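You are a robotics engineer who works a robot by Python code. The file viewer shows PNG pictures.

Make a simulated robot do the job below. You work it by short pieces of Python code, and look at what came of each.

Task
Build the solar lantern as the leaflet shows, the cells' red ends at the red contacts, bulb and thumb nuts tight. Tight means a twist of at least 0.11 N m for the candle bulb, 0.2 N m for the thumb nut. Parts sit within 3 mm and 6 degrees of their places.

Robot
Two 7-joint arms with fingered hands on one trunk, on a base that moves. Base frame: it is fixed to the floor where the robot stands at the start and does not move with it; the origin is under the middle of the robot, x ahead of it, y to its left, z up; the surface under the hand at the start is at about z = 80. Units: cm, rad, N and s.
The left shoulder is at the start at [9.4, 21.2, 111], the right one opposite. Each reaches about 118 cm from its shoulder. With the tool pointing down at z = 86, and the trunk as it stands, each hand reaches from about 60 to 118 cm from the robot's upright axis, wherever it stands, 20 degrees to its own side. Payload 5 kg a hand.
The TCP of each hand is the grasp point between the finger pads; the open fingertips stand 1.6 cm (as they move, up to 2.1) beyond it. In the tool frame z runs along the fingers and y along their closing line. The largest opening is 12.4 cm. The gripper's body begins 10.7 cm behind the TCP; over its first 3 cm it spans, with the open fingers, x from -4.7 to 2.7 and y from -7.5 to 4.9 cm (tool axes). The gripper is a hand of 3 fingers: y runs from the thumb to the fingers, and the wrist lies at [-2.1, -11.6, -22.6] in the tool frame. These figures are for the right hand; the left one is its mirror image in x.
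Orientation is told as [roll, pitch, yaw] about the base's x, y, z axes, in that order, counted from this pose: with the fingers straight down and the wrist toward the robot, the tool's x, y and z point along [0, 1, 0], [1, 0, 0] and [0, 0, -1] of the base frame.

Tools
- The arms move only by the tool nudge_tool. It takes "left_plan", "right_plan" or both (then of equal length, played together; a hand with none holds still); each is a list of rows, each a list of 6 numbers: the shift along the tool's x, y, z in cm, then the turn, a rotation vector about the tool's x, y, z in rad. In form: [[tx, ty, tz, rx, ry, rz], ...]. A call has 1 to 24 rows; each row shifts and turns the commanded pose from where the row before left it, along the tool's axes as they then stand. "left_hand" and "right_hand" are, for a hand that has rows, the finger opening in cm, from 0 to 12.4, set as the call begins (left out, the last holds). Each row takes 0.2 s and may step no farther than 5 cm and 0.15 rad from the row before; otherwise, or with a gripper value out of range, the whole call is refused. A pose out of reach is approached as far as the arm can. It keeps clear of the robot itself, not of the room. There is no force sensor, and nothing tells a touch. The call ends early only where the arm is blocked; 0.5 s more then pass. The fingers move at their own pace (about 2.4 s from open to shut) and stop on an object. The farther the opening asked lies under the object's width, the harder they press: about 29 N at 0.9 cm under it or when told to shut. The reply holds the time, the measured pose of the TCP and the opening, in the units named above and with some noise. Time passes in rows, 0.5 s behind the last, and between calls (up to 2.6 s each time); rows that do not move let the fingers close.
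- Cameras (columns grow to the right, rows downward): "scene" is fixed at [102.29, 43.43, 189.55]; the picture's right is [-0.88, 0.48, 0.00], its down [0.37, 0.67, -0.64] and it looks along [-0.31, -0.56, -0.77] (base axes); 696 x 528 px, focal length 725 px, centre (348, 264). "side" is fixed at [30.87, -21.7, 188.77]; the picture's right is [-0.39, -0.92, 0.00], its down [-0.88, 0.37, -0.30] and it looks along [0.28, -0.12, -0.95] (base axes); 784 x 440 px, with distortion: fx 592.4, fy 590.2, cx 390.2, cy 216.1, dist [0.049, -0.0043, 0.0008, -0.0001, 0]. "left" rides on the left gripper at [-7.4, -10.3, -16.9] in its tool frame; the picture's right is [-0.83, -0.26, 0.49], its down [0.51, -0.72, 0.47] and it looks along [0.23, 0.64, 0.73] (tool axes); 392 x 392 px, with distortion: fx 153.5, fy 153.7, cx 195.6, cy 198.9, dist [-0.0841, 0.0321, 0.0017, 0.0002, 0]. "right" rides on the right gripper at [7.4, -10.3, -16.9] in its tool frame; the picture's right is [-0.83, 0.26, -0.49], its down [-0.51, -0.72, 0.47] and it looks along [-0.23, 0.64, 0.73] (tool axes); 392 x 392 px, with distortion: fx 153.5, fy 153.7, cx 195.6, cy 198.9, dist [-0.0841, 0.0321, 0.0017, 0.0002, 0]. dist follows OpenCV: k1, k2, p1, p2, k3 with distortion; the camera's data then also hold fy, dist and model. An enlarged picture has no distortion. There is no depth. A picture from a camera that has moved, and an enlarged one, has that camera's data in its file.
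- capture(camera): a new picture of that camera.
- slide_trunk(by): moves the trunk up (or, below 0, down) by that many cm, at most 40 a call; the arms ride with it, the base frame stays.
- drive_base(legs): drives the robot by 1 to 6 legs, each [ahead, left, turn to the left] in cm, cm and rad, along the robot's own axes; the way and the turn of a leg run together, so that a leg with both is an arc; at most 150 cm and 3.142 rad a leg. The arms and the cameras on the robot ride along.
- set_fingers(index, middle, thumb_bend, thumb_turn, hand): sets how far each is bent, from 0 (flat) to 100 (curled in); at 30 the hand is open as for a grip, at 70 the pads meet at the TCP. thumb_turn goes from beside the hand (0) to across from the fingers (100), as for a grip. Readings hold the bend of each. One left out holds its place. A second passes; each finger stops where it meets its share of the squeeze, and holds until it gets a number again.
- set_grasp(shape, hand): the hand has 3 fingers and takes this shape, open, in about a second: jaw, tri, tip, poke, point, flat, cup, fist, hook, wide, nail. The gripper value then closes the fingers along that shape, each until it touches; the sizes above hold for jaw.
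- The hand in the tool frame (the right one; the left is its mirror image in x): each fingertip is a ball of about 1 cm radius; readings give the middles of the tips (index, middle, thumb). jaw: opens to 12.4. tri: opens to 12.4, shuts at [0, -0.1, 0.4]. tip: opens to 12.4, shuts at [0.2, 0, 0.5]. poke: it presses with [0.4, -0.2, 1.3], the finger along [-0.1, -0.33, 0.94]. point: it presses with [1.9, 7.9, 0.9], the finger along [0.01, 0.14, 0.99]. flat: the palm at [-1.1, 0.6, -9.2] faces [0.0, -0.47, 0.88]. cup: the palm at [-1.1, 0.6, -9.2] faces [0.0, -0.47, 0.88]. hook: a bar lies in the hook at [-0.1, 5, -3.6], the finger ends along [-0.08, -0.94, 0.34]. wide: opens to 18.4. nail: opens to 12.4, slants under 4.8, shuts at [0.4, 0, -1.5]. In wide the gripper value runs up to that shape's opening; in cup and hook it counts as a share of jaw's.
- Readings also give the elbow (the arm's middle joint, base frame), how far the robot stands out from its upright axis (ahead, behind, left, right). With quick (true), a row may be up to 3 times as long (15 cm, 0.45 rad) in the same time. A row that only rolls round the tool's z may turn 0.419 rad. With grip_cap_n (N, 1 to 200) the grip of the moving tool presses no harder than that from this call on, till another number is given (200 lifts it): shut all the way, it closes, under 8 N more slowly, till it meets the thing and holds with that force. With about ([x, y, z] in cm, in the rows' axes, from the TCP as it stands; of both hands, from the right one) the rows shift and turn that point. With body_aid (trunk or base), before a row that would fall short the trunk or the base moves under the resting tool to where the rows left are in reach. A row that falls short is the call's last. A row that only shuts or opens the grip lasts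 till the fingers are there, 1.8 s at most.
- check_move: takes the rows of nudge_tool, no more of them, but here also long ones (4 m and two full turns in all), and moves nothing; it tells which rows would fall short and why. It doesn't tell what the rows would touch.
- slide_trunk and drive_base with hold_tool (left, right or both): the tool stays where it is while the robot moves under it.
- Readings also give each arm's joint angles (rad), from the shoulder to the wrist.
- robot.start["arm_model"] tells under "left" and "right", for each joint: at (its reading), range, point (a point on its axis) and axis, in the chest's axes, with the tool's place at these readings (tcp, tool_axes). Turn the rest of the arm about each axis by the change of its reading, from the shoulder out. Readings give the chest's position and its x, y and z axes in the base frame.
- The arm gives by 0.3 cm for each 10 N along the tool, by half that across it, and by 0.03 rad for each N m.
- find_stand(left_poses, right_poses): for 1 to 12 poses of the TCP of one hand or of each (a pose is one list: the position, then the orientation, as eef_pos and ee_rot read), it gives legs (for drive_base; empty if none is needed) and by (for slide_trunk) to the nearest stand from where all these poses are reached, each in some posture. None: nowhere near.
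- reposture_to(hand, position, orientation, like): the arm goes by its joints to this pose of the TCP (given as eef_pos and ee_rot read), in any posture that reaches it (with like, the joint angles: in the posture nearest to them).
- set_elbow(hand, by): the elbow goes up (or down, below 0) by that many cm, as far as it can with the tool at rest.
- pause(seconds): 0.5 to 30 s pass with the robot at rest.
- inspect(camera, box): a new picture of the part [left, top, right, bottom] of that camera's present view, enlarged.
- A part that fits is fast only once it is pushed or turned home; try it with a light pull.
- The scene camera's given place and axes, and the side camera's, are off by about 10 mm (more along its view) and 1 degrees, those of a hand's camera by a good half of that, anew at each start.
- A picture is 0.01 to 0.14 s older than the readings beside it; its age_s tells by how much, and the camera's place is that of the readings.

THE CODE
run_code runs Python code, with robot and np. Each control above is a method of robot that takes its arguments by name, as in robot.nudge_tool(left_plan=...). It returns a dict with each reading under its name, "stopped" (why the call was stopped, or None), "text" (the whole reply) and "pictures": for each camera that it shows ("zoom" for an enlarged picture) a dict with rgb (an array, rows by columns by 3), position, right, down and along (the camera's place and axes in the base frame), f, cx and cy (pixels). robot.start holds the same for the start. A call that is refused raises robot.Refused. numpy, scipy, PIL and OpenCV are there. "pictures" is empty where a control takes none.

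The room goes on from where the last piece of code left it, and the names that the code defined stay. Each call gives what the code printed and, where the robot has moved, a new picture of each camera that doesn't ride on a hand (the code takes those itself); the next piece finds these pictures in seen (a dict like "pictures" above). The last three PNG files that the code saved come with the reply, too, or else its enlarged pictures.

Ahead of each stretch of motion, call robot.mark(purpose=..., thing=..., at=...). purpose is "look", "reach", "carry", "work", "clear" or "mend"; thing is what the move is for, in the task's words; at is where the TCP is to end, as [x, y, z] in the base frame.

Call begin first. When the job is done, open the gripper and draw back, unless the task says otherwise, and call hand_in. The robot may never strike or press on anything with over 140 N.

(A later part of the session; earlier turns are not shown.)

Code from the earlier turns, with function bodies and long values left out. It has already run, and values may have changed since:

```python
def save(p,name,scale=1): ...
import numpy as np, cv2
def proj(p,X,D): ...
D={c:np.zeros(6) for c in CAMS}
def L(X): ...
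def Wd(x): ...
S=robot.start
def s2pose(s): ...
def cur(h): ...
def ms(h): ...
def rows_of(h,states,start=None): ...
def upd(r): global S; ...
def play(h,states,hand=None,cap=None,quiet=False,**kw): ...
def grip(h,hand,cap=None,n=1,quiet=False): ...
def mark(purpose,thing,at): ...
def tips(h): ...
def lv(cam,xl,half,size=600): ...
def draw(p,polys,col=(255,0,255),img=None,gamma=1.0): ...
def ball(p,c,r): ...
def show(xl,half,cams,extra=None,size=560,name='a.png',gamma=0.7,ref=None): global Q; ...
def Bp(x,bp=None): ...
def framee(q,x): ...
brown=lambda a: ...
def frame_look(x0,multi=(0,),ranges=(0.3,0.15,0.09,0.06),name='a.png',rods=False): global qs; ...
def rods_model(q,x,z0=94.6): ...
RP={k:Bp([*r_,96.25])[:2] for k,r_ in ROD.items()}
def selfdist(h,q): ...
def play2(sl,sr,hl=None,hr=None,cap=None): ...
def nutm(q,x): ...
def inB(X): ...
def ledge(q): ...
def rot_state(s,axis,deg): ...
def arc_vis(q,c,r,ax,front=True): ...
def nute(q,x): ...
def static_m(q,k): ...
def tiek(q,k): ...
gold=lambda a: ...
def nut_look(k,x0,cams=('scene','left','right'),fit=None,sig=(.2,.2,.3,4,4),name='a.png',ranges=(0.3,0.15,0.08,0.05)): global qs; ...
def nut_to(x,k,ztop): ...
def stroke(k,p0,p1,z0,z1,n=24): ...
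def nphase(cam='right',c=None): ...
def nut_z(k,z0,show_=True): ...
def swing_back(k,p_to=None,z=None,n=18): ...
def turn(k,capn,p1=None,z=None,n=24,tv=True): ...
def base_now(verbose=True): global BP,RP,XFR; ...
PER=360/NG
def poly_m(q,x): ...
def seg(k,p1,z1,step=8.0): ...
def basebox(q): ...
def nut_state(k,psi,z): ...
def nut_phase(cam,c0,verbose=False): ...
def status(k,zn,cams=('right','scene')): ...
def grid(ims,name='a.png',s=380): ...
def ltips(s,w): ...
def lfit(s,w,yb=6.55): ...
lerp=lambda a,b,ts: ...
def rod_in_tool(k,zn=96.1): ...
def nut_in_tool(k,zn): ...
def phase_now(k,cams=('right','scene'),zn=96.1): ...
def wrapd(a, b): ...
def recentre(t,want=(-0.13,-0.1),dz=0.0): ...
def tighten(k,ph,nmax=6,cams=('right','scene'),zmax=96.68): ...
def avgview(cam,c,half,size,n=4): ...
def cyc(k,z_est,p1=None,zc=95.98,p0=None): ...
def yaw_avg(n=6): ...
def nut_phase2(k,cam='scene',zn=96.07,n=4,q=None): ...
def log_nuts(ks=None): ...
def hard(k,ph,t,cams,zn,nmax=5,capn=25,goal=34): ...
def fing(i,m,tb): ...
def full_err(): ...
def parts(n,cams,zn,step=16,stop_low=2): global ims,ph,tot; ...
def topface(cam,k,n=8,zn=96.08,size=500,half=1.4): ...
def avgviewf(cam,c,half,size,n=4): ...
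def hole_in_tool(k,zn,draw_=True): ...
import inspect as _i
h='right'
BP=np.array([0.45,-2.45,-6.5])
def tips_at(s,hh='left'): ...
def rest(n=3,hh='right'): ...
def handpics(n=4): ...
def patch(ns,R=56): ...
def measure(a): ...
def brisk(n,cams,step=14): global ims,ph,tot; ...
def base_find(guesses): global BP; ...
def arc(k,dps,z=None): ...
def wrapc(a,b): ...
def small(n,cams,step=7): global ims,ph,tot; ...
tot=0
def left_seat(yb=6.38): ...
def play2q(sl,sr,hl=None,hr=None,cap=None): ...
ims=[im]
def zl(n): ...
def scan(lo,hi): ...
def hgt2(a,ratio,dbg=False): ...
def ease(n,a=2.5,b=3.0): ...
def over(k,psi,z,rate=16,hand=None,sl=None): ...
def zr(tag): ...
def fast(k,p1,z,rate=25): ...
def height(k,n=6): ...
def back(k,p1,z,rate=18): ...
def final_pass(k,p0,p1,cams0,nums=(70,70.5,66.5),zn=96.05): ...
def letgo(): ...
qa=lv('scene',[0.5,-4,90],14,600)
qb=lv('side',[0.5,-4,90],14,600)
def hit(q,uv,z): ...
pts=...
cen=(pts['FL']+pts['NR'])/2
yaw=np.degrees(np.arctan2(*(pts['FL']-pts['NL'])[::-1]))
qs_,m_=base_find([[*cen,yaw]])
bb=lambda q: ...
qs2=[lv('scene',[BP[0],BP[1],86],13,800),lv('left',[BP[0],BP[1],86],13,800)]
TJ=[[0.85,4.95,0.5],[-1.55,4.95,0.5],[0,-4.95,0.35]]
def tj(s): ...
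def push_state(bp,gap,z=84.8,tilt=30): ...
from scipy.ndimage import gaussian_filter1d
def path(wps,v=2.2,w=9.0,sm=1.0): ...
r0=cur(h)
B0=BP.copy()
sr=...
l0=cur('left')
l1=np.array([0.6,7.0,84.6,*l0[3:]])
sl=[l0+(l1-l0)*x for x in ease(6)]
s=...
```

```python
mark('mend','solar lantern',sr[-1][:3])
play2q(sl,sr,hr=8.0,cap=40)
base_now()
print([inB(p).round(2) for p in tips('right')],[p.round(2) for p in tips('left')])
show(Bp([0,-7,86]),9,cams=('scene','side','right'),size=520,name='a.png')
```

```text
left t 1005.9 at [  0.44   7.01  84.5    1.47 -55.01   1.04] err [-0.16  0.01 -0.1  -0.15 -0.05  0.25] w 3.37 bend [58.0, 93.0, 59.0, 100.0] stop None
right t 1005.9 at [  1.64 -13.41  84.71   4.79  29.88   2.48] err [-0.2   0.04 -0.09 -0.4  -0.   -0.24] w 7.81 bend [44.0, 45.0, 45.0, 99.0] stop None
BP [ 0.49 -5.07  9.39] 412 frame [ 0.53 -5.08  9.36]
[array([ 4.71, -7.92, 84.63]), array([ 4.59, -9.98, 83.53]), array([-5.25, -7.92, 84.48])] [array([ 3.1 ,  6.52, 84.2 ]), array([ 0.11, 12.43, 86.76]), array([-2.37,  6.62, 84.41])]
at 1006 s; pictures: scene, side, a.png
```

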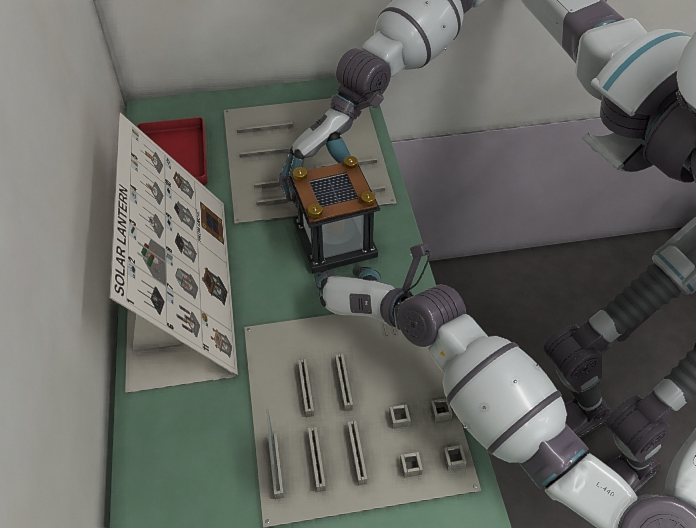

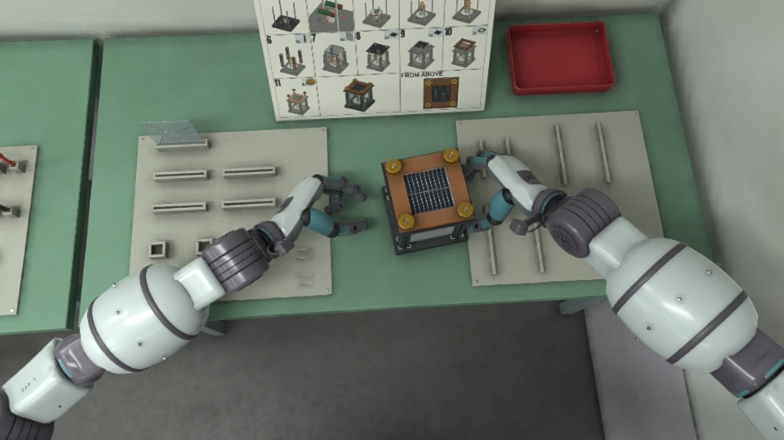

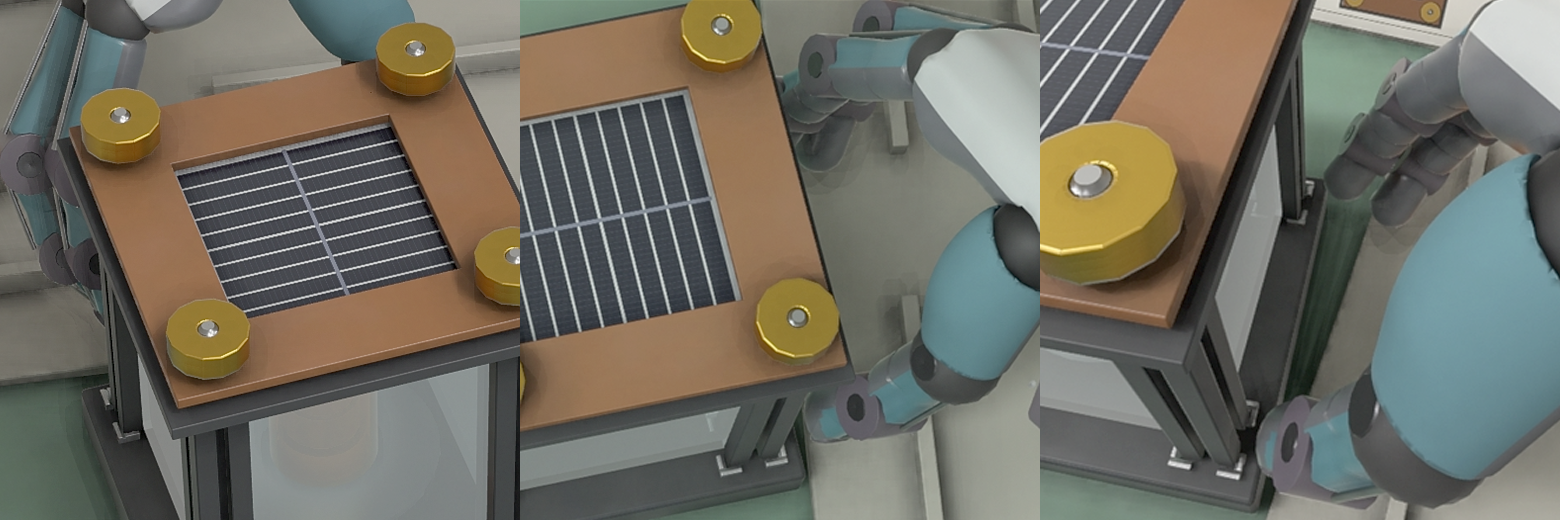

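```python
print(S['time_s'],cur('right').round(2),cur('left').round(2))
log_nuts()
B0=BP.copy(); B1=np.array([0.3,-0.6,0.0])
off=np.array([0.22,0.0,0,0,0,0])
wps=[cur(h)]+[push_state(B0+(B1-B0)*x,-0.15)+off for x in (0,0.25,0.5,0.75,1.0)]
sp=path(wps,v=0.55,w=3,sm=0.5); print(len(sp),sp[-1].round(2))
print(robot.check_move(right_plan=rows_of('right',sp))['text'][:100])
```

```text
1005.9 [  1.85 -13.45  84.8    5.2   29.88   2.72] [  0.6    7.    84.6    1.62 -54.96   0.79]
BP [ 0.49 -5.07  9.38] 406 frame [ 0.54 -5.08  9.36]
NR abs [np.float64(16.9), np.float64(17.1)] rel 7.6 res 0.0040
FL abs [np.float64(24.7), np.float64(24.7)] rel 15.3 res 0.0059
NL abs [np.float64(9.2), np.float64(9.3)] rel 25.6 res 0.0047
FR abs [np.float64(0.5), np.float64(0.5)] rel 16.8 res 0.0034
13 [ 0.48 -7.93 84.8  -4.3  29.92 -2.25]
every row is in reach
right fingertips at the last pose, as now bent (base frame): [[62.7, -45.4, 84
at 1006 s; pictures: scene, side, 6394_zoom.png, 6396_zoom.png, 6398_zoom.png
```

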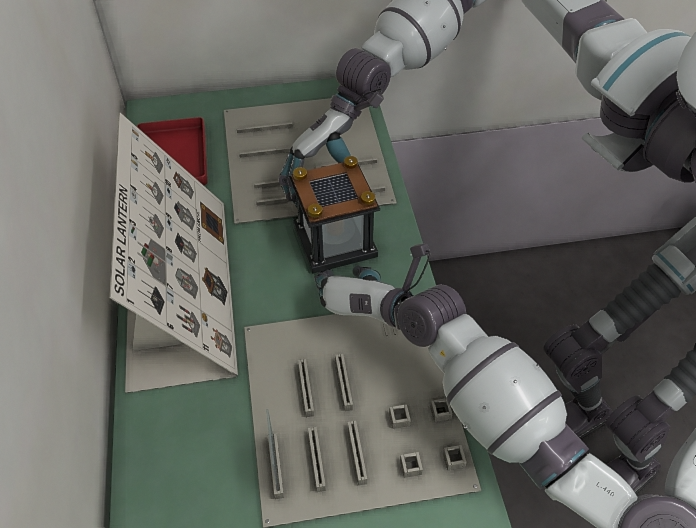

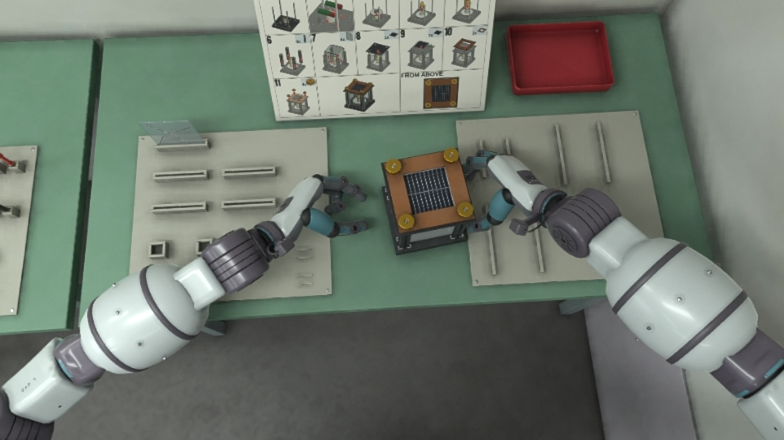

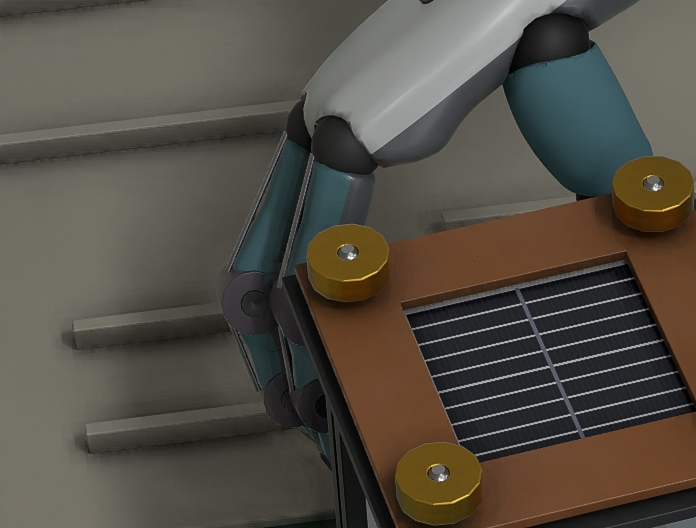

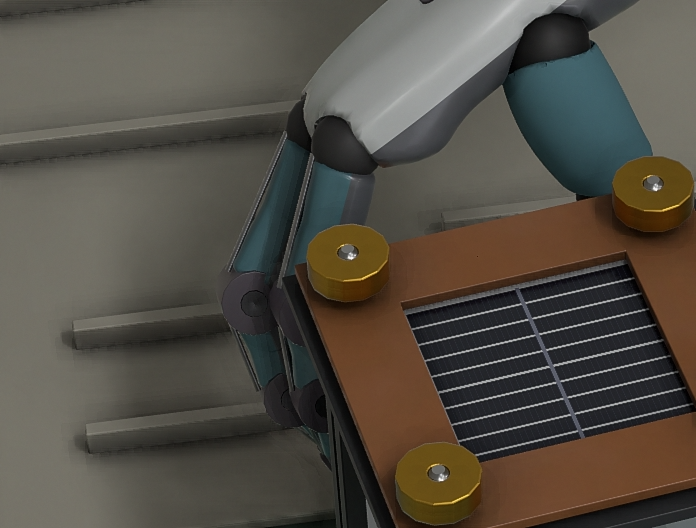

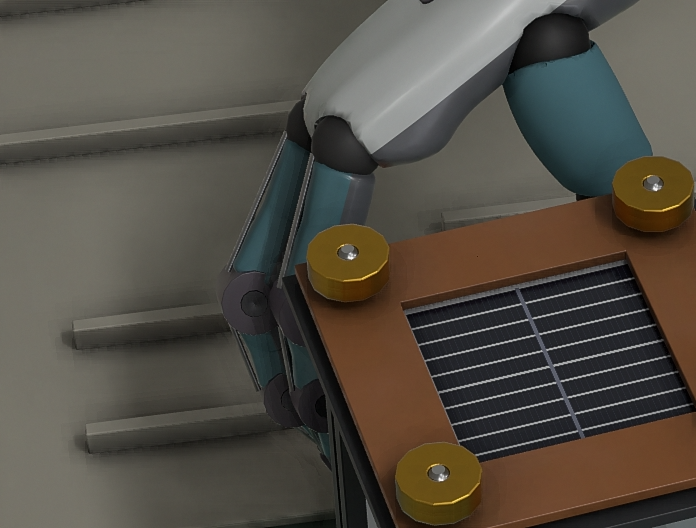

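```python
mark('mend','solar lantern',sp[-1][:3])
play(h,sp,quiet=True)
print((ms(h)-cur(h)).round(2),S['right_fingertips'])
qs_,m_=base_find([B1.tolist(),(B1+[0,-0.4,0]).tolist(),(B1+[0,-0.3,2]).tolist(),(B1+[0.3,-0.6,-1.5]).tolist()])
print([inB(p).round(2) for p in tips('right')],[inB(p).round(2) for p in tips('left')])
log_nuts()
save(np.concatenate([cv2.resize(draw(q,m_(q,BP),gamma=0.7),(700,700)) for q in qs_],1),'a.png')
```

```text
[-0.15 -0.41  0.01 -0.32 -0.08 -0.18] [[0.79, 4.96, 0.5], [-1.6, 4.92, 0.44], [-0.02, -5.08, 0.42]]
BP [ 0.24 -1.02 -0.44] 401 frame [ 0.26 -1.05 -0.38]
[array([ 5.15, -6.75, 84.77]), array([ 4.96, -8.84, 83.63]), array([-4.91, -6.76, 84.43])] [array([ 2.87,  7.49, 84.18]), array([-0.21, 13.36, 86.86]), array([-2.64,  7.63, 84.4 ])]
BP [ 0.24 -1.02 -0.43] 399 frame [ 0.26 -1.05 -0.38]
NR abs [np.float64(7.4), np.float64(7.5)] rel 7.8 res 0.0052
FL abs [np.float64(14.9), np.float64(14.8)] rel 15.3 res 0.0051
NL abs [np.float64(1.5), np.float64(1.3)] rel 1.9 res 0.0058
FR abs [np.float64(17.2), np.float64(17.2)] rel 17.6 res 0.0057
at 1009 s; pictures: scene, side, a.png
```

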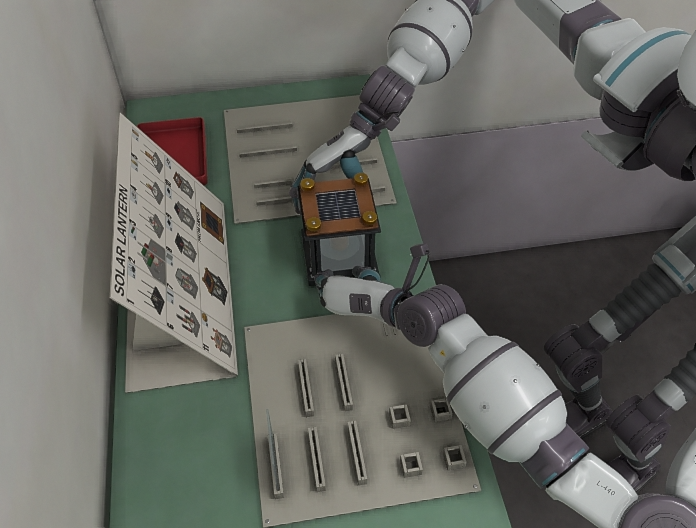

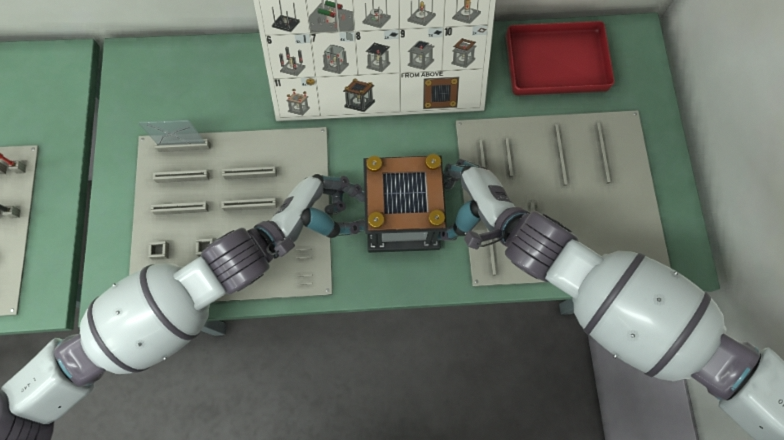

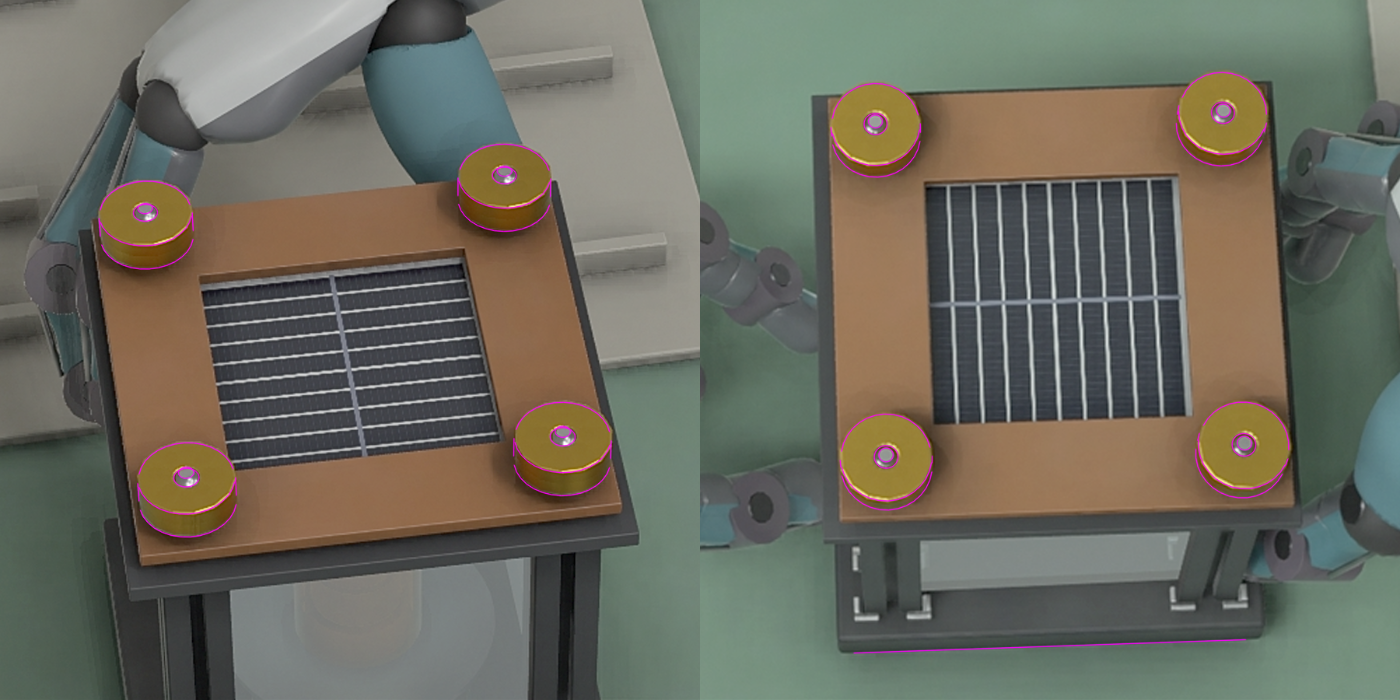

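```python
cl=cur('left'); ml=ms('left'); free=ml.copy(); free[3:]=cl[3:]
T=[inB(p) for p in tips_at(free)]; ang=np.degrees(np.arctan2(T[2][1]-T[0][1],T[0][0]-T[2][0]))
s=rot_state(free,[0,0,1],ang); T=[inB(p) for p in tips_at(s)]; mid=(T[0]+T[2])/2; d=Bp([0,6.33,0])-Bp([mid[0],mid[1],0]); s[:2]+=d[:2]
a3=np.array([s[0]+0.05,s[1]-0.2,82.4,*s[3:]]); a2=a3+[0.05,0.15,1.5,0,0,0]
sl=[cl+(a2-cl)*x for x in (0.2,0.55,0.85,1.0)]+[a2+(a3-a2)*x for x in (0.3,0.6,0.85,1.0)]
k='NR'; r0=cur(h); top=nut_state(k,45,99.3); end=nut_state(k,45,96.47)
sr=path([r0,r0+[0,-2.0,0.8,0,0,0],r0+[-0.5,-2.6,8,3,-4,0],np.array([-2.0,-9.8,99.8,20,12,0]),top,top+[0,0,-1.0,0,0,0]],v=2.2,w=9,sm=0.55)
sr=sr[:-1]+[top+(end-top)*x for x in (0.42,0.68,0.88,1.0)]
for s_ in sr: print(s_.round(1),[inB(p).round(1).tolist() for p in tj(s_)])
print(len(sr),a3.round(2))
```

```text
[ 0.5 -8.6 85.1 -4.3 29.9 -2.2] [[5.3, -6.9, 85.1], [5.2, -9.0, 83.9], [-4.6, -7.1, 84.8]]
[ 0.4 -9.6 86.1 -4.  29.6 -2.2] [[5.3, -7.9, 86.1], [5.1, -10.0, 84.9], [-4.7, -8.1, 85.8]]
[  0.3 -10.1  87.9  -3.4  28.7  -2.2] [[5.1, -8.4, 87.9], [5.0, -10.5, 86.7], [-4.8, -8.6, 87.5]]
[  0.2 -10.3  89.8  -2.5  27.6  -2.2] [[5.0, -8.5, 89.9], [4.9, -10.6, 88.8], [-4.9, -8.9, 89.4]]
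[  0.  -10.4  91.8  -1.3  26.3  -2.2] [[4.8, -8.5, 91.9], [4.8, -10.7, 90.8], [-5.1, -9.1, 91.4]]
[ -0.3 -10.4  93.8   2.1  23.8  -1.9] [[4.4, -8.2, 93.9], [4.5, -10.4, 92.9], [-5.4, -9.4, 93.2]]
[ -0.8 -10.2  95.7   7.6  20.1  -1.3] [[3.8, -7.6, 95.9], [4.1, -9.9, 95.1], [-5.9, -9.7, 95.1]]
[ -1.4 -10.   97.6  13.4  16.3  -0.7] [[3.0, -6.9, 97.8], [3.6, -9.2, 97.1], [-6.4, -10.0, 96.9]]
[-2.  -9.6 99.2 19.6 12.5 -0.2] [[2.2, -6.1, 99.2], [3.0, -8.3, 98.8], [-6.8, -10.2, 98.5]]
[-2.7 -8.7 99.6 26.5  8.9 -0. ] [[1.1, -4.7, 99.6], [2.2, -6.8, 99.3], [-7.3, -9.9, 98.9]]
[-3.5 -7.6 99.5 33.9  5.3 -0. ] [[-0.1, -3.0, 99.3], [1.2, -5.0, 99.2], [-7.8, -9.3, 98.9]]
[-4.3 -6.4 99.2 40.8  2.   0. ] [[-1.4, -1.5, 98.9], [0.2, -3.3, 98.8], [-8.2, -8.7, 98.8]]
[-4.7 -5.9 98.7 43.9  0.5  0. ] [[-1.9, -0.9, 98.2], [-0.2, -2.6, 98.2], [-8.4, -8.4, 98.3]]
[-4.8 -5.8 98.1 45.   0.   0. ] [[-2.1, -0.6, 97.6], [-0.4, -2.3, 97.6], [-8.5, -8.3, 97.8]]
[-4.8 -5.8 97.4 45.   0.   0. ] [[-2.1, -0.6, 96.9], [-0.4, -2.3, 96.9], [-8.5, -8.3, 97.0]]
[-4.8 -5.8 96.8 45.   0.   0. ] [[-2.1, -0.6, 96.3], [-0.4, -2.3, 96.3], [-8.5, -8.3, 96.5]]
[-4.8 -5.8 96.5 45.   0.   0. ] [[-2.1, -0.6, 96.0], [-0.4, -2.3, 96.0], [-8.5, -8.3, 96.1]]
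17 [  0.38   5.58  82.4    2.82 -54.96  -0.37]
at 1009 s; pictures: none, as the robot has not moved
```

```python
mark('reach','thumb nut',end[:3])
sl2=[cl]*2+sl
play2q(sl2,sr,hr=3.6,cap=40)
base_now(); full_err()
print([inB(p).round(2) for p in tips('left')])
t,im=hole_in_tool(k,96.09); t2,im2=nut_in_tool(k,96.09)
ph,im0=phase_now(k,('right','scene'),96.09); print('rel',(ph-BP[2])%PER)
grid([[im],[im2]],'a.png',s=500)
```

```text
left t 1013.6 at [  0.32   5.88  83.47   1.91 -55.71  -0.38] err [-0.06  0.3   1.07 -0.91 -0.75 -0.01] w 3.55 bend [59.0, 93.0, 58.0, 100.0] stop None
right t 1013.6 at [-4.93 -5.86 96.33 44.53 -0.18 -0.11] err [-0.14 -0.11 -0.14 -0.47 -0.18 -0.11] w 3.51 bend [58.0, 58.0, 59.0, 100.0] stop None
BP [ 0.24 -0.99 -0.47] 361 frame [ 0.26 -1.02 -0.43]
   tool err x 0.02 y -0.18 z -0.14  twist -0.33 yaw -0.47 bend [58.0, 58.0, 59.0, 100.0]
[array([ 2.65,  6.46, 83.28]), array([-0.47, 12.23, 85.76]), array([-2.78,  6.53, 83.47])]
hole in tool [-0.1  -0.05  0.24] seen-RP [-0.1  -0.02] score 0.20
nut seen-RP [-0.09 -0.03] in tool [-0.11 -0.05  0.24] inl 53
psi 44.5 ph 7.0 [(6.7, 0.12), (7.2, 0.15)] err [-0.14 -0.11 -0.14 -0.47] [[0.82, 2.69, 0.52], [-1.54, 2.77, 0.56], [-0.01, -2.91, 0.37]]
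rel 7.466361259469162
at 1014 s; pictures: scene, side, a.png
```

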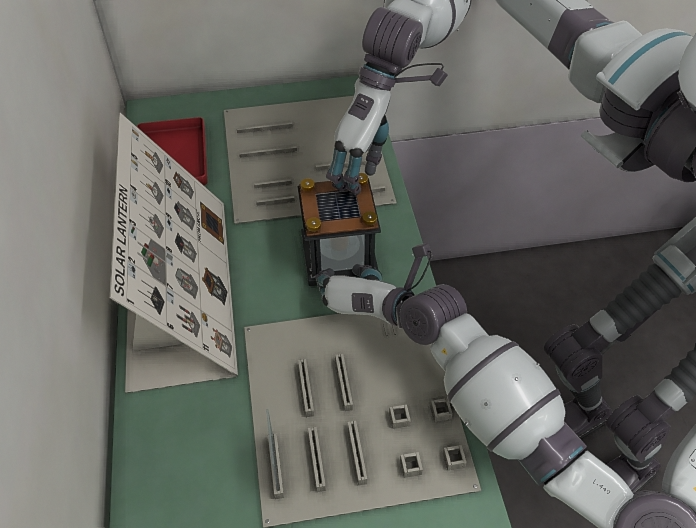

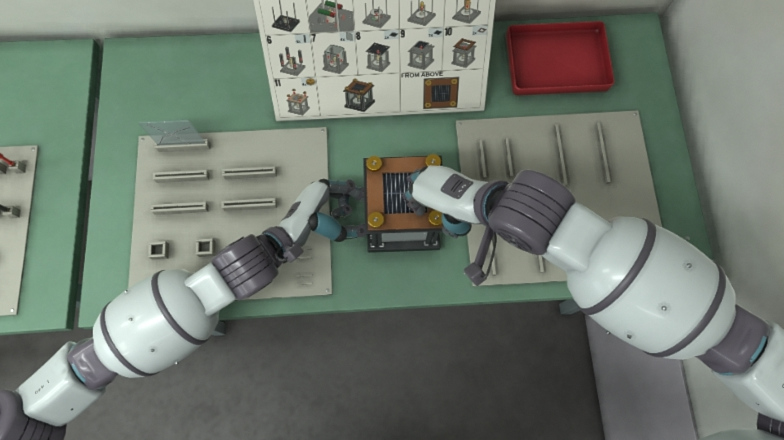

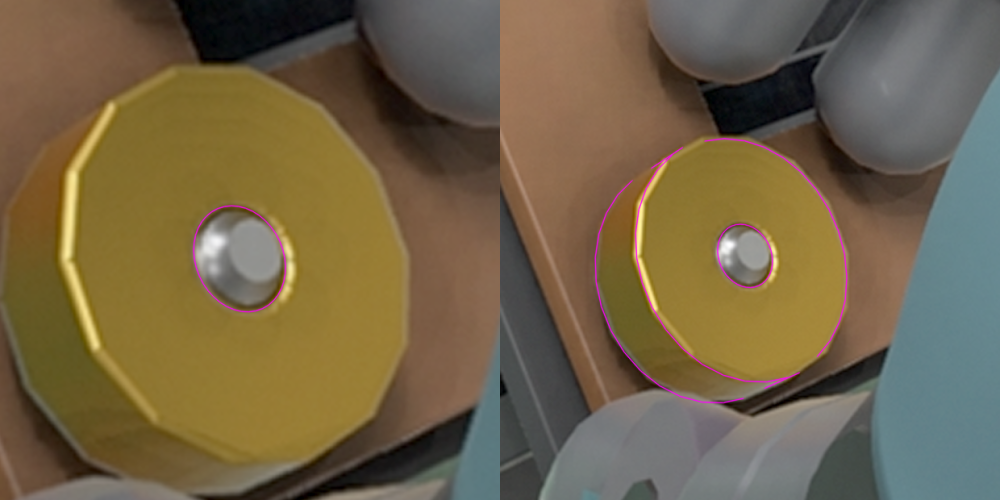

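```python
def steady(n,cams,zn,step=18):
    global ph,tot,ims
    for i in range(n):
        play(h,arc(k,[-step/3,-2*step/3,-step]),quiet=True)
        p2,im=phase_now(k,cams,zn); ims.append(im); f=S['right_fingertips']
        e=ms(h)-cur(h); a=np.radians(cur(h)[3]); ex=e[:2]@[-np.sin(a),np.cos(a)]
        if not np.isfinite(p2): break
        d=(ph-p2+4)%PER-4; ph=p2; tot+=d; print('   advance %.1f tot %.1f  side give %.2f  left z %.2f'%(d,tot,ex,(ms('left')-cur('left'))[2]))
        if ms(h)[2]>96.75 or ex>0.33 or f[0][1]<f[1][1]-0.5 or f[2][0]<-0.8 or f[2][0]>0.5 or f[2][1]>-1.3: print('stop'); break
    grid(ims[-4:],'a.png',s=400); base_now()
mark('work','thumb nut',[*RP[k],96.45])
upd(robot.set_fingers(index=70,middle=70.5,thumb_bend=67,hand='right')); zr('closed')
p1,im1=phase_now(k,('right','scene'),96.09); ims=[im1]; print('closing',(ph-p1+12.86)%PER-12.86); ph=p1; tot=0
f=S['right_fingertips']
if abs(f[2][0])<0.45: steady(3,('right','scene'),96.09)
```

```text
closed t 1014.90 z 96.434 err [-0.169  0.017 -0.036 -0.304] [[0.91, 1.03, 0.54], [-1.59, 0.93, 0.44], [0.06, -1.8, 0.36]]
psi 44.7 ph 2.9 [(3.2, 0.09), (2.5, 0.08)] err [-0.17  0.02 -0.04 -0.3 ] [[0.91, 1.03, 0.54], [-1.59, 0.93, 0.44], [0.06, -1.8, 0.36]]
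closing 4.135157416717476
psi 26.7 ph 1.3 [(24.7, 0.05), (2.2, 0.09)] err [-0.26  0.18 -0.03 -0.28] [[0.8, 0.85, 0.5], [-1.66, 1.06, 0.63], [0.04, -1.92, 0.42]]
   advance 1.5 tot 1.5  side give 0.28  left z 1.11
psi 8.9 ph 8.5 [(1.1, 0.01), (8.6, 0.09)] err [-0.29  0.54  0.01 -0.09] [[0.96, 0.3, 0.39], [-1.73, 1.68, 0.66], [-0.3, -2.35, 0.41]]
   advance 18.6 tot 20.1  side give 0.58  left z 1.02
stop
BP [ 0.21 -1.1   0.34] 196 frame [ 0.14 -1.23  1.37]
at 1017 s; pictures: scene, side, a.png
```

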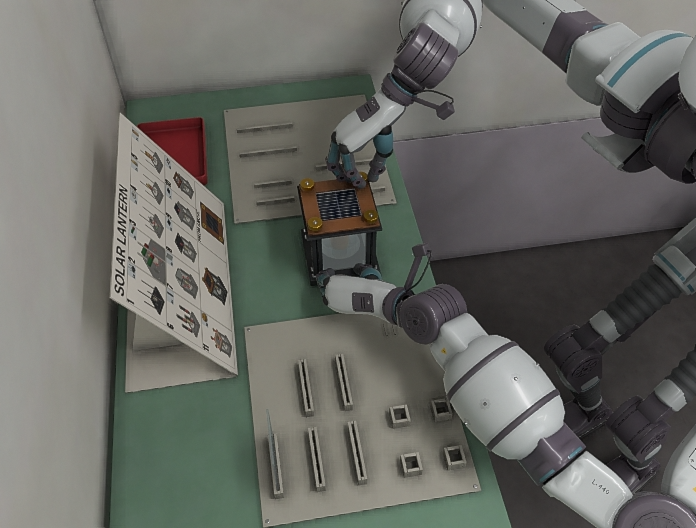

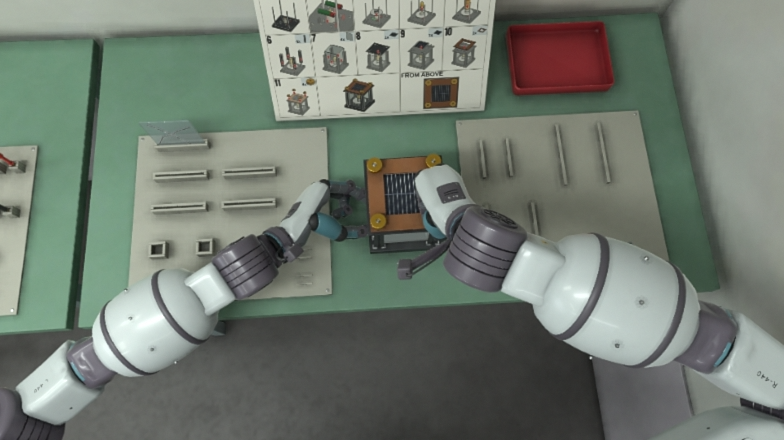

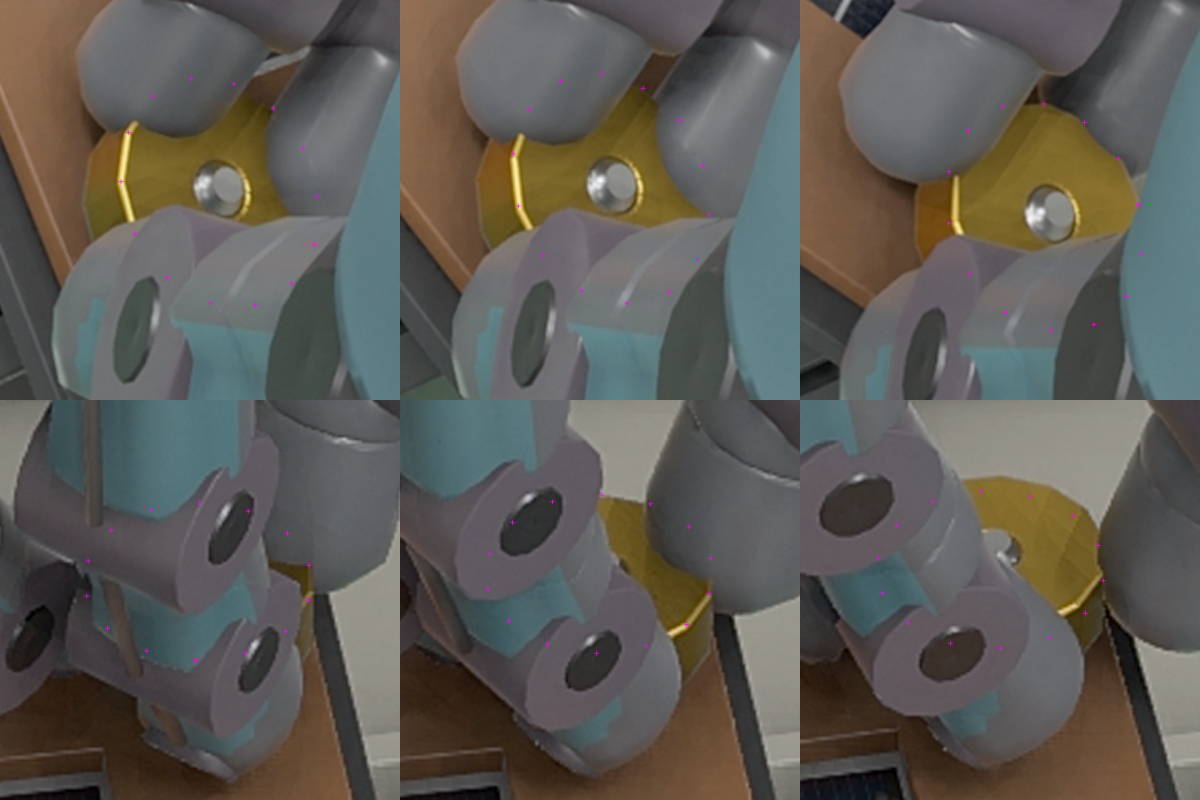

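```python
letgo()
full_err()
qs_,m_=base_find([[0.2,-1.2,1.3],[0.24,-1.0,0],[0.2,-1.3,2.5]])
log_nuts()
print([inB(p).round(2) for p in tips('left')], (ms('left')-cur('left')).round(2))
```

```text
tool err x 0.00 y -0.16 z -0.09  twist -0.61 yaw -0.83 bend [59.0, 58.0, 60.0, 100.0]
BP [ 0.13 -1.22  1.49] 369 frame [ 0.15 -1.25  1.52]
BP [ 0.13 -1.22  1.49] 368 frame [ 0.15 -1.25  1.51]
NR abs [np.float64(24.9), np.float64(25.0)] rel 23.4 res 0.0031
FL abs [np.float64(17.5), np.float64(17.5)] rel 16.0 res 0.0052
NL abs [np.float64(3.3), np.float64(3.3)] rel 1.8 res 0.0043
FR abs [np.float64(18.5), np.float64(18.5)] rel 17.0 res 0.0018
[array([ 3.02,  6.39, 83.28]), array([-0.14, 12.31, 85.7 ]), array([-2.85,  6.7 , 83.33])] [-0.26  0.06  1.11 -0.8  -0.84  0.25]
at 1019 s; pictures: scene, side, 6637_zoom.png, 6639_zoom.png, 6641_zoom.png
```

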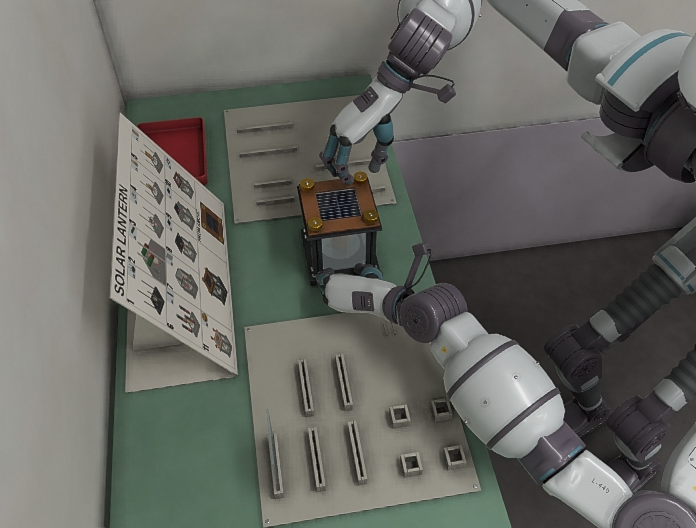

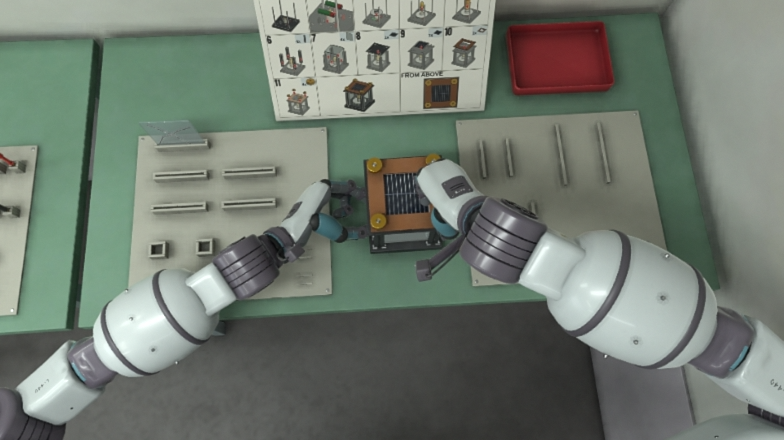

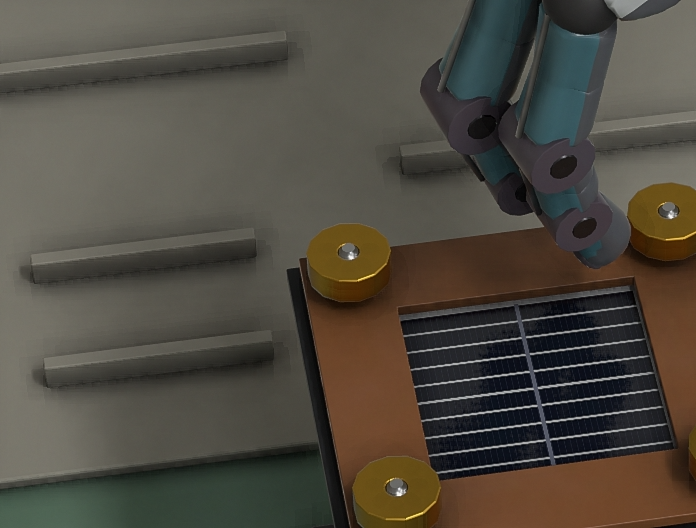

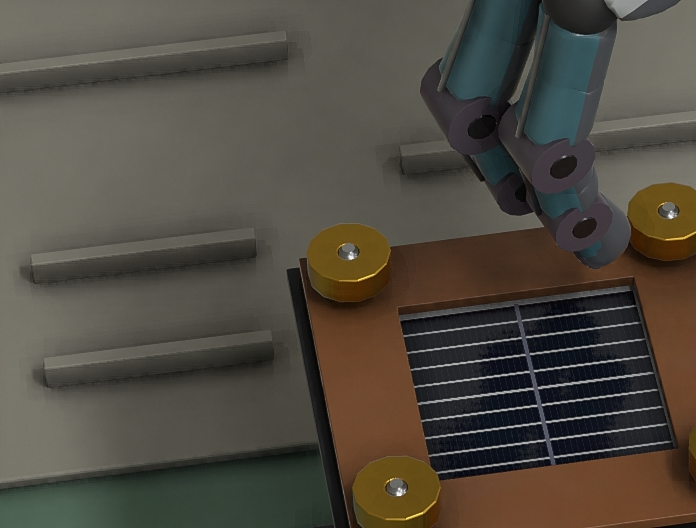

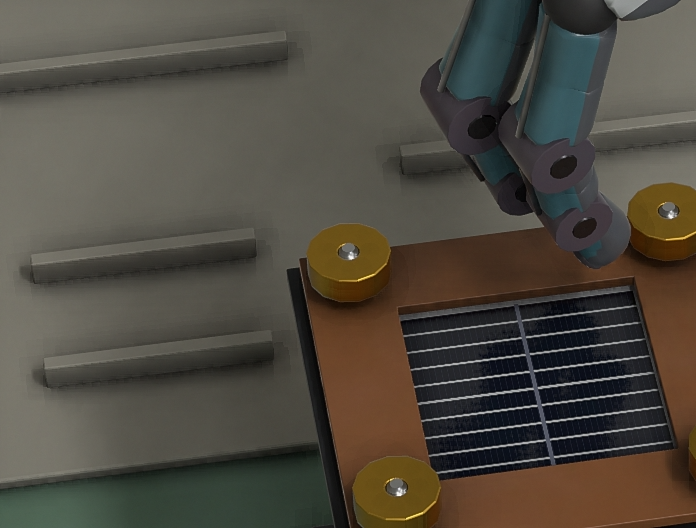

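```python
k='FR'
mark('reach','thumb nut',[*RP[k],96.45])
over(k,38,96.47)
base_now(); full_err()
t,im=hole_in_tool(k,96.09); t2,im2=nut_in_tool(k,96.09); tm=(t+t2)/2
ph,im0=phase_now(k,('right','scene'),96.09); print('rel',(ph-BP[2])%PER)
if abs(tm[0]+0.15)<0.12 and abs(tm[1]+0.08)<0.14:
    mark('work','thumb nut',[*RP[k],96.45])
    upd(robot.set_fingers(index=70,middle=70.5,thumb_bend=67,hand='right')); zr('closed')
    p1,im1=phase_now(k,('right','scene'),96.09); ims=[im1]; print('closing',(ph-p1+12.86)%PER-12.86); ph=p1; tot=0
    f=S['right_fingertips']
    if abs(f[2][0])<0.45: steady(3,('right','scene'),96.09,step=15)
```

```text
BP [ 0.13 -1.22  1.48] 401 frame [ 0.15 -1.25  1.5 ]
   tool err x 0.03 y -0.19 z -0.10  twist -0.50 yaw -0.64 bend [59.0, 58.0, 59.0, 100.0]
hole in tool [-0.2   0.02  0.28] seen-RP [ 0.02 -0.02] score 0.19
nut seen-RP [ 0.   -0.01] in tool [-0.19  0.01  0.28] inl 52
psi 37.4 ph 19.0 [(19.0, 0.19), (18.9, 0.13)] err [-0.17 -0.09 -0.1  -0.64] [[0.92, 2.72, 0.52], [-1.5, 2.91, 0.52], [-0.08, -2.83, 0.43]]
rel 17.48781700758965
closed t 1022.80 z 96.429 err [ 0.026 -0.229 -0.041 -0.895] [[0.9, 2.2, 0.83], [-1.46, 1.19, 0.54], [-0.15, -2.44, 0.54]]
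psi 37.1 ph 19.1 [(19.1, 0.19), (19.0, 0.09)] err [ 0.03 -0.23 -0.04 -0.9 ] [[0.9, 2.2, 0.83], [-1.46, 1.19, 0.54], [-0.15, -2.44, 0.54]]
closing -0.14789414061589312
psi 22.9 ph 17.6 [(17.4, 0.1), (17.8, 0.08)] err [-0.08 -0.23 -0.04 -0.09] [[0.87, 1.8, 0.68], [-1.6, 1.22, 0.59], [-0.67, -2.35, 0.51]]
   advance 1.5 tot 1.5  side give -0.18  left z 1.09
psi 7.9 ph 19.0 [(19.1, 0.14), (18.7, 0.07)] err [ 0.05 -0.35 -0.05 -0.1 ] [[0.88, 1.56, 0.68], [-1.5, 1.19, 0.63], [-1.04, -2.25, 0.46]]
   advance -1.4 tot 0.1  side give -0.36  left z 1.14
stop
BP [ 0.09 -1.16  1.24] 350 frame [ 0.1  -1.19  1.29]
at 1025 s; pictures: scene, side, a.png
```

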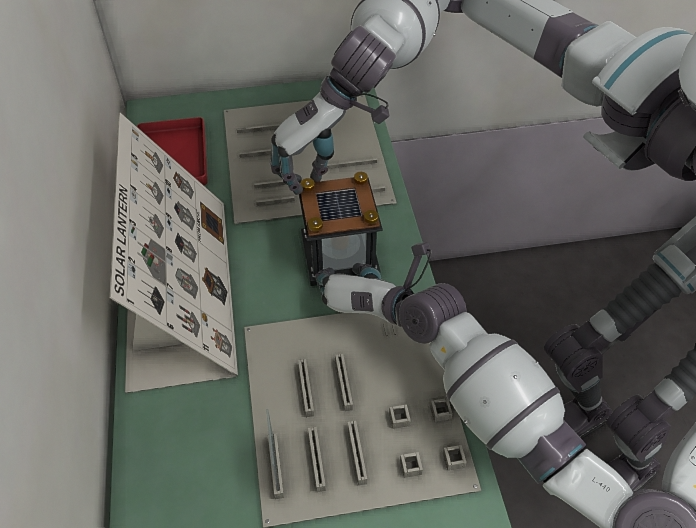

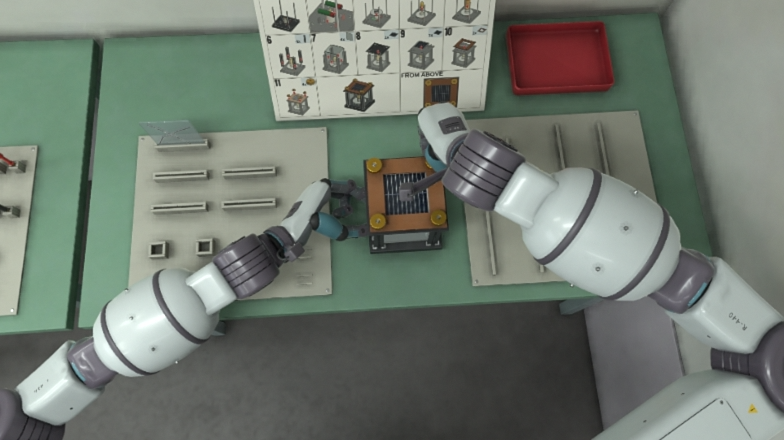

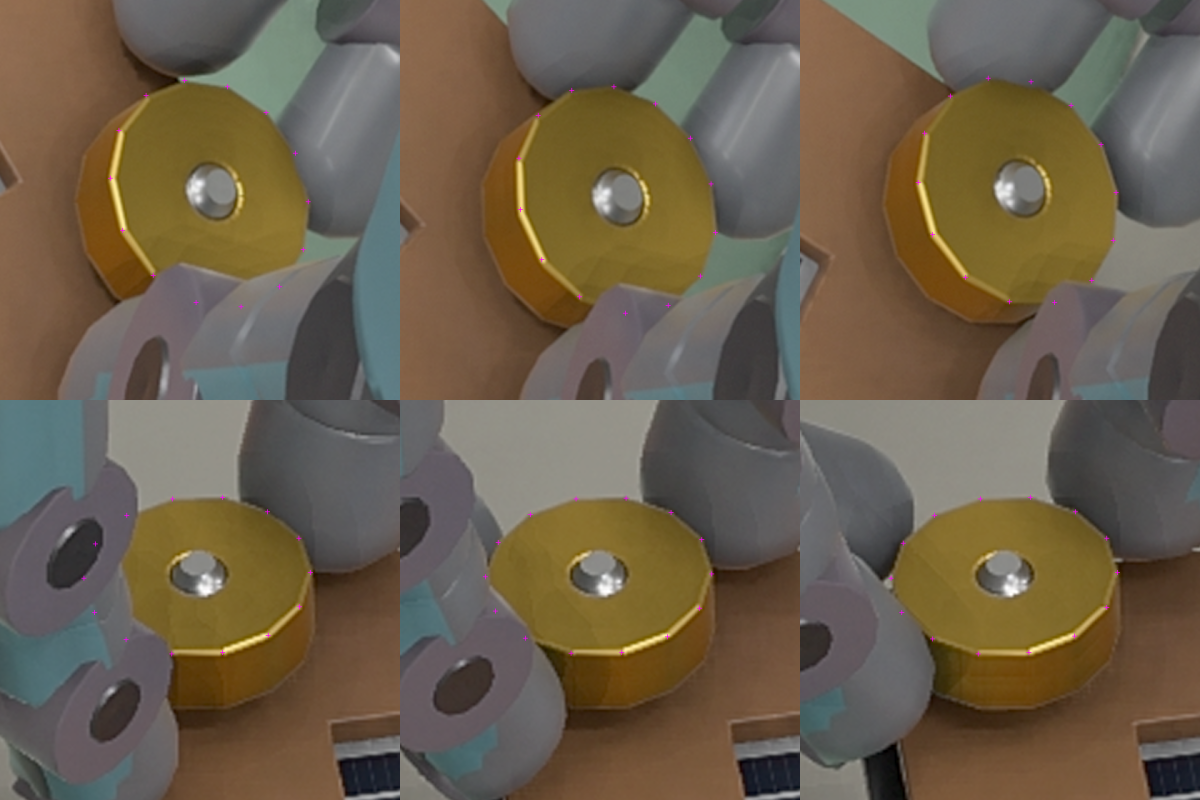

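```python
T=tips('right'); print([inB(p).round(2) for p in T], ms(h).round(2), S['right_bend'])
c0=np.array([*RP[k],95.4])
qa=avgview('scene',c0,3.8,760,4); qb=avgview('right',c0,3.8,760,4)
def balls(q): return [ball(q,p,0.95) if 'q' in _i.signature(ball).parameters else None for p in T]
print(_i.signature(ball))
g=lambda q:(255*(q['rgb']/255.)**0.65).astype(np.uint8)
save(np.concatenate([g(qa),g(qb)],1),'a.png')
```

```text
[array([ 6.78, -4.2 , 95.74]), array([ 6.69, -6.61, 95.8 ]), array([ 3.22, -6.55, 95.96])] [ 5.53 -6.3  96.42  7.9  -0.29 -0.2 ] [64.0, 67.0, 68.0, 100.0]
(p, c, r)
at 1025 s; pictures: a.png
```

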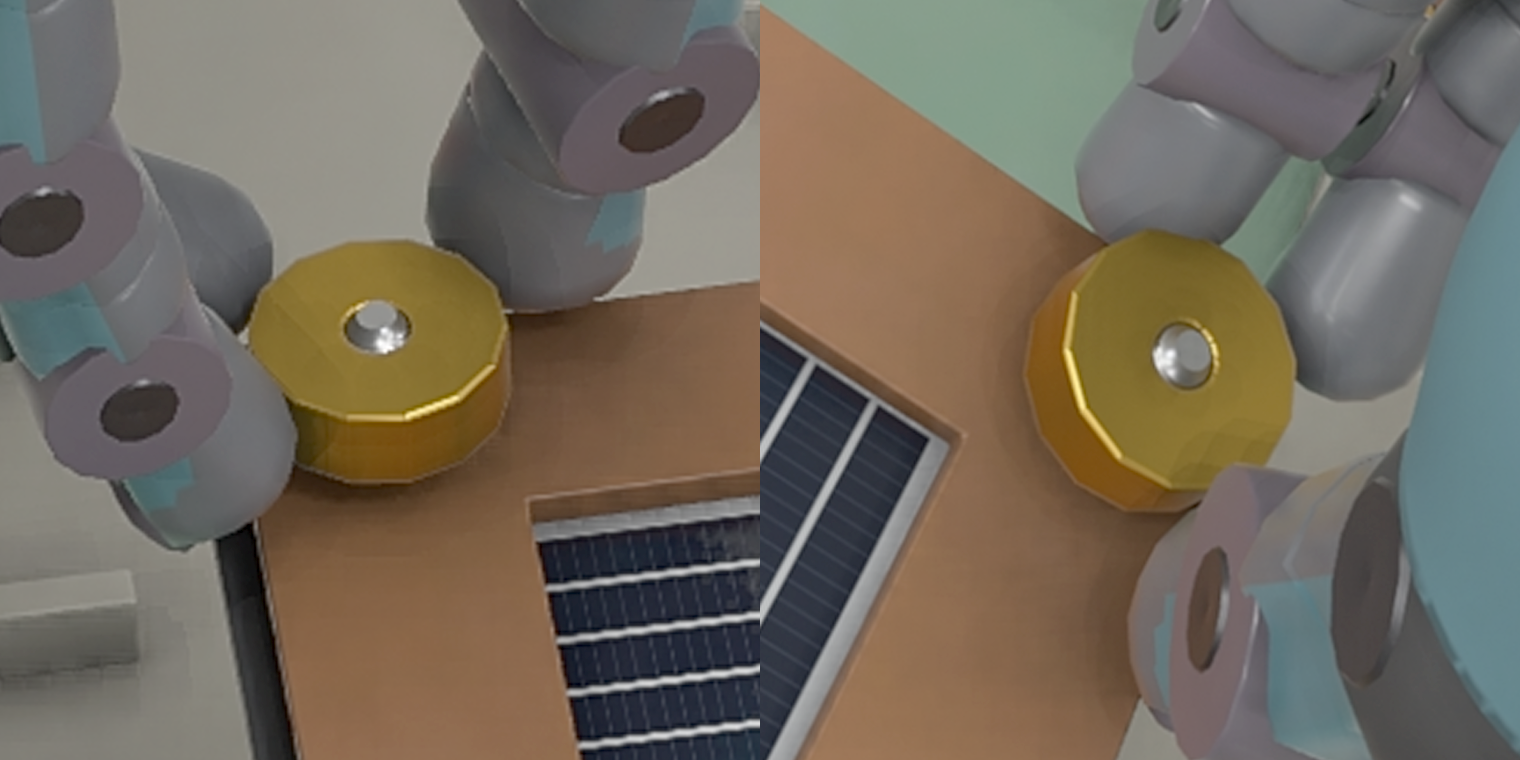

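```python
def rest(n=3,hh='right'):
    out=[]
    for _ in range(n):
        upd(robot.pause(seconds=0.5)); e=ms(hh)-cur(hh); a=np.radians(cur(hh)[3]); X=np.array([-np.sin(a),np.cos(a)]); Y=np.array([np.cos(a),np.sin(a)])
        out.append([e[:2]@X,e[:2]@Y,e[2],e[4],e[5],e[3],*S[hh+'_joint angles']]); print(np.round(out[-1],3).tolist(),S[hh+'_fingertips'])
    return np.array(out)
A_=rest(2)
mark('clear','thumb nut',[*RP[k],98.2])
grip(h,3.6,quiet=True)
B_=rest(2)
print((A_.mean(0)-B_.mean(0)).round(3))
log_nuts()
```

```text
[-0.363, 0.017, -0.044, -0.41, -0.169, -0.219, 2.012, 1.51, -1.218, 2.189, 1.159, -1.332, 0.925] [[0.88, 1.56, 0.68], [-1.5, 1.19, 0.63], [-1.04, -2.25, 0.46]]
[-0.386, -0.017, -0.053, -0.396, -0.155, -0.255, 2.012, 1.51, -1.218, 2.189, 1.159, -1.333, 0.927] [[0.88, 1.56, 0.68], [-1.5, 1.19, 0.63], [-1.04, -2.25, 0.46]]
[-0.363, -0.075, -0.019, -0.402, -0.139, -0.355, 2.012, 1.51, -1.216, 2.189, 1.159, -1.333, 0.929] [[0.79, 2.78, 0.6], [-1.61, 2.78, 0.48], [-0.77, -2.67, 0.19]]
[-0.365, -0.084, -0.023, -0.401, -0.142, -0.356, 2.012, 1.511, -1.216, 2.19, 1.159, -1.333, 0.929] [[0.79, 2.78, 0.6], [-1.61, 2.78, 0.48], [-0.77, -2.67, 0.19]]
[-0.01   0.08  -0.027 -0.001 -0.022  0.118  0.    -0.    -0.002 -0.     0.     0.    -0.003]
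BP [ 0.06 -1.04  0.88] 193 frame [ 0.08 -1.04  1.04]
NR abs [np.float64(24.7), np.float64(24.6)] rel 23.8 res 0.0068
FL abs [np.float64(10.3), np.float64(18.7)] rel 9.4 res 0.0746
NL abs [np.float64(13.0), np.float64(13.1)] rel 12.1 res 0.0111
FR abs [np.float64(17.8), np.float64(17.8)] rel 16.9 res 0.0028
at 1028 s; pictures: scene, side, 6783_zoom.png, 6785_zoom.png, 6787_zoom.png
```

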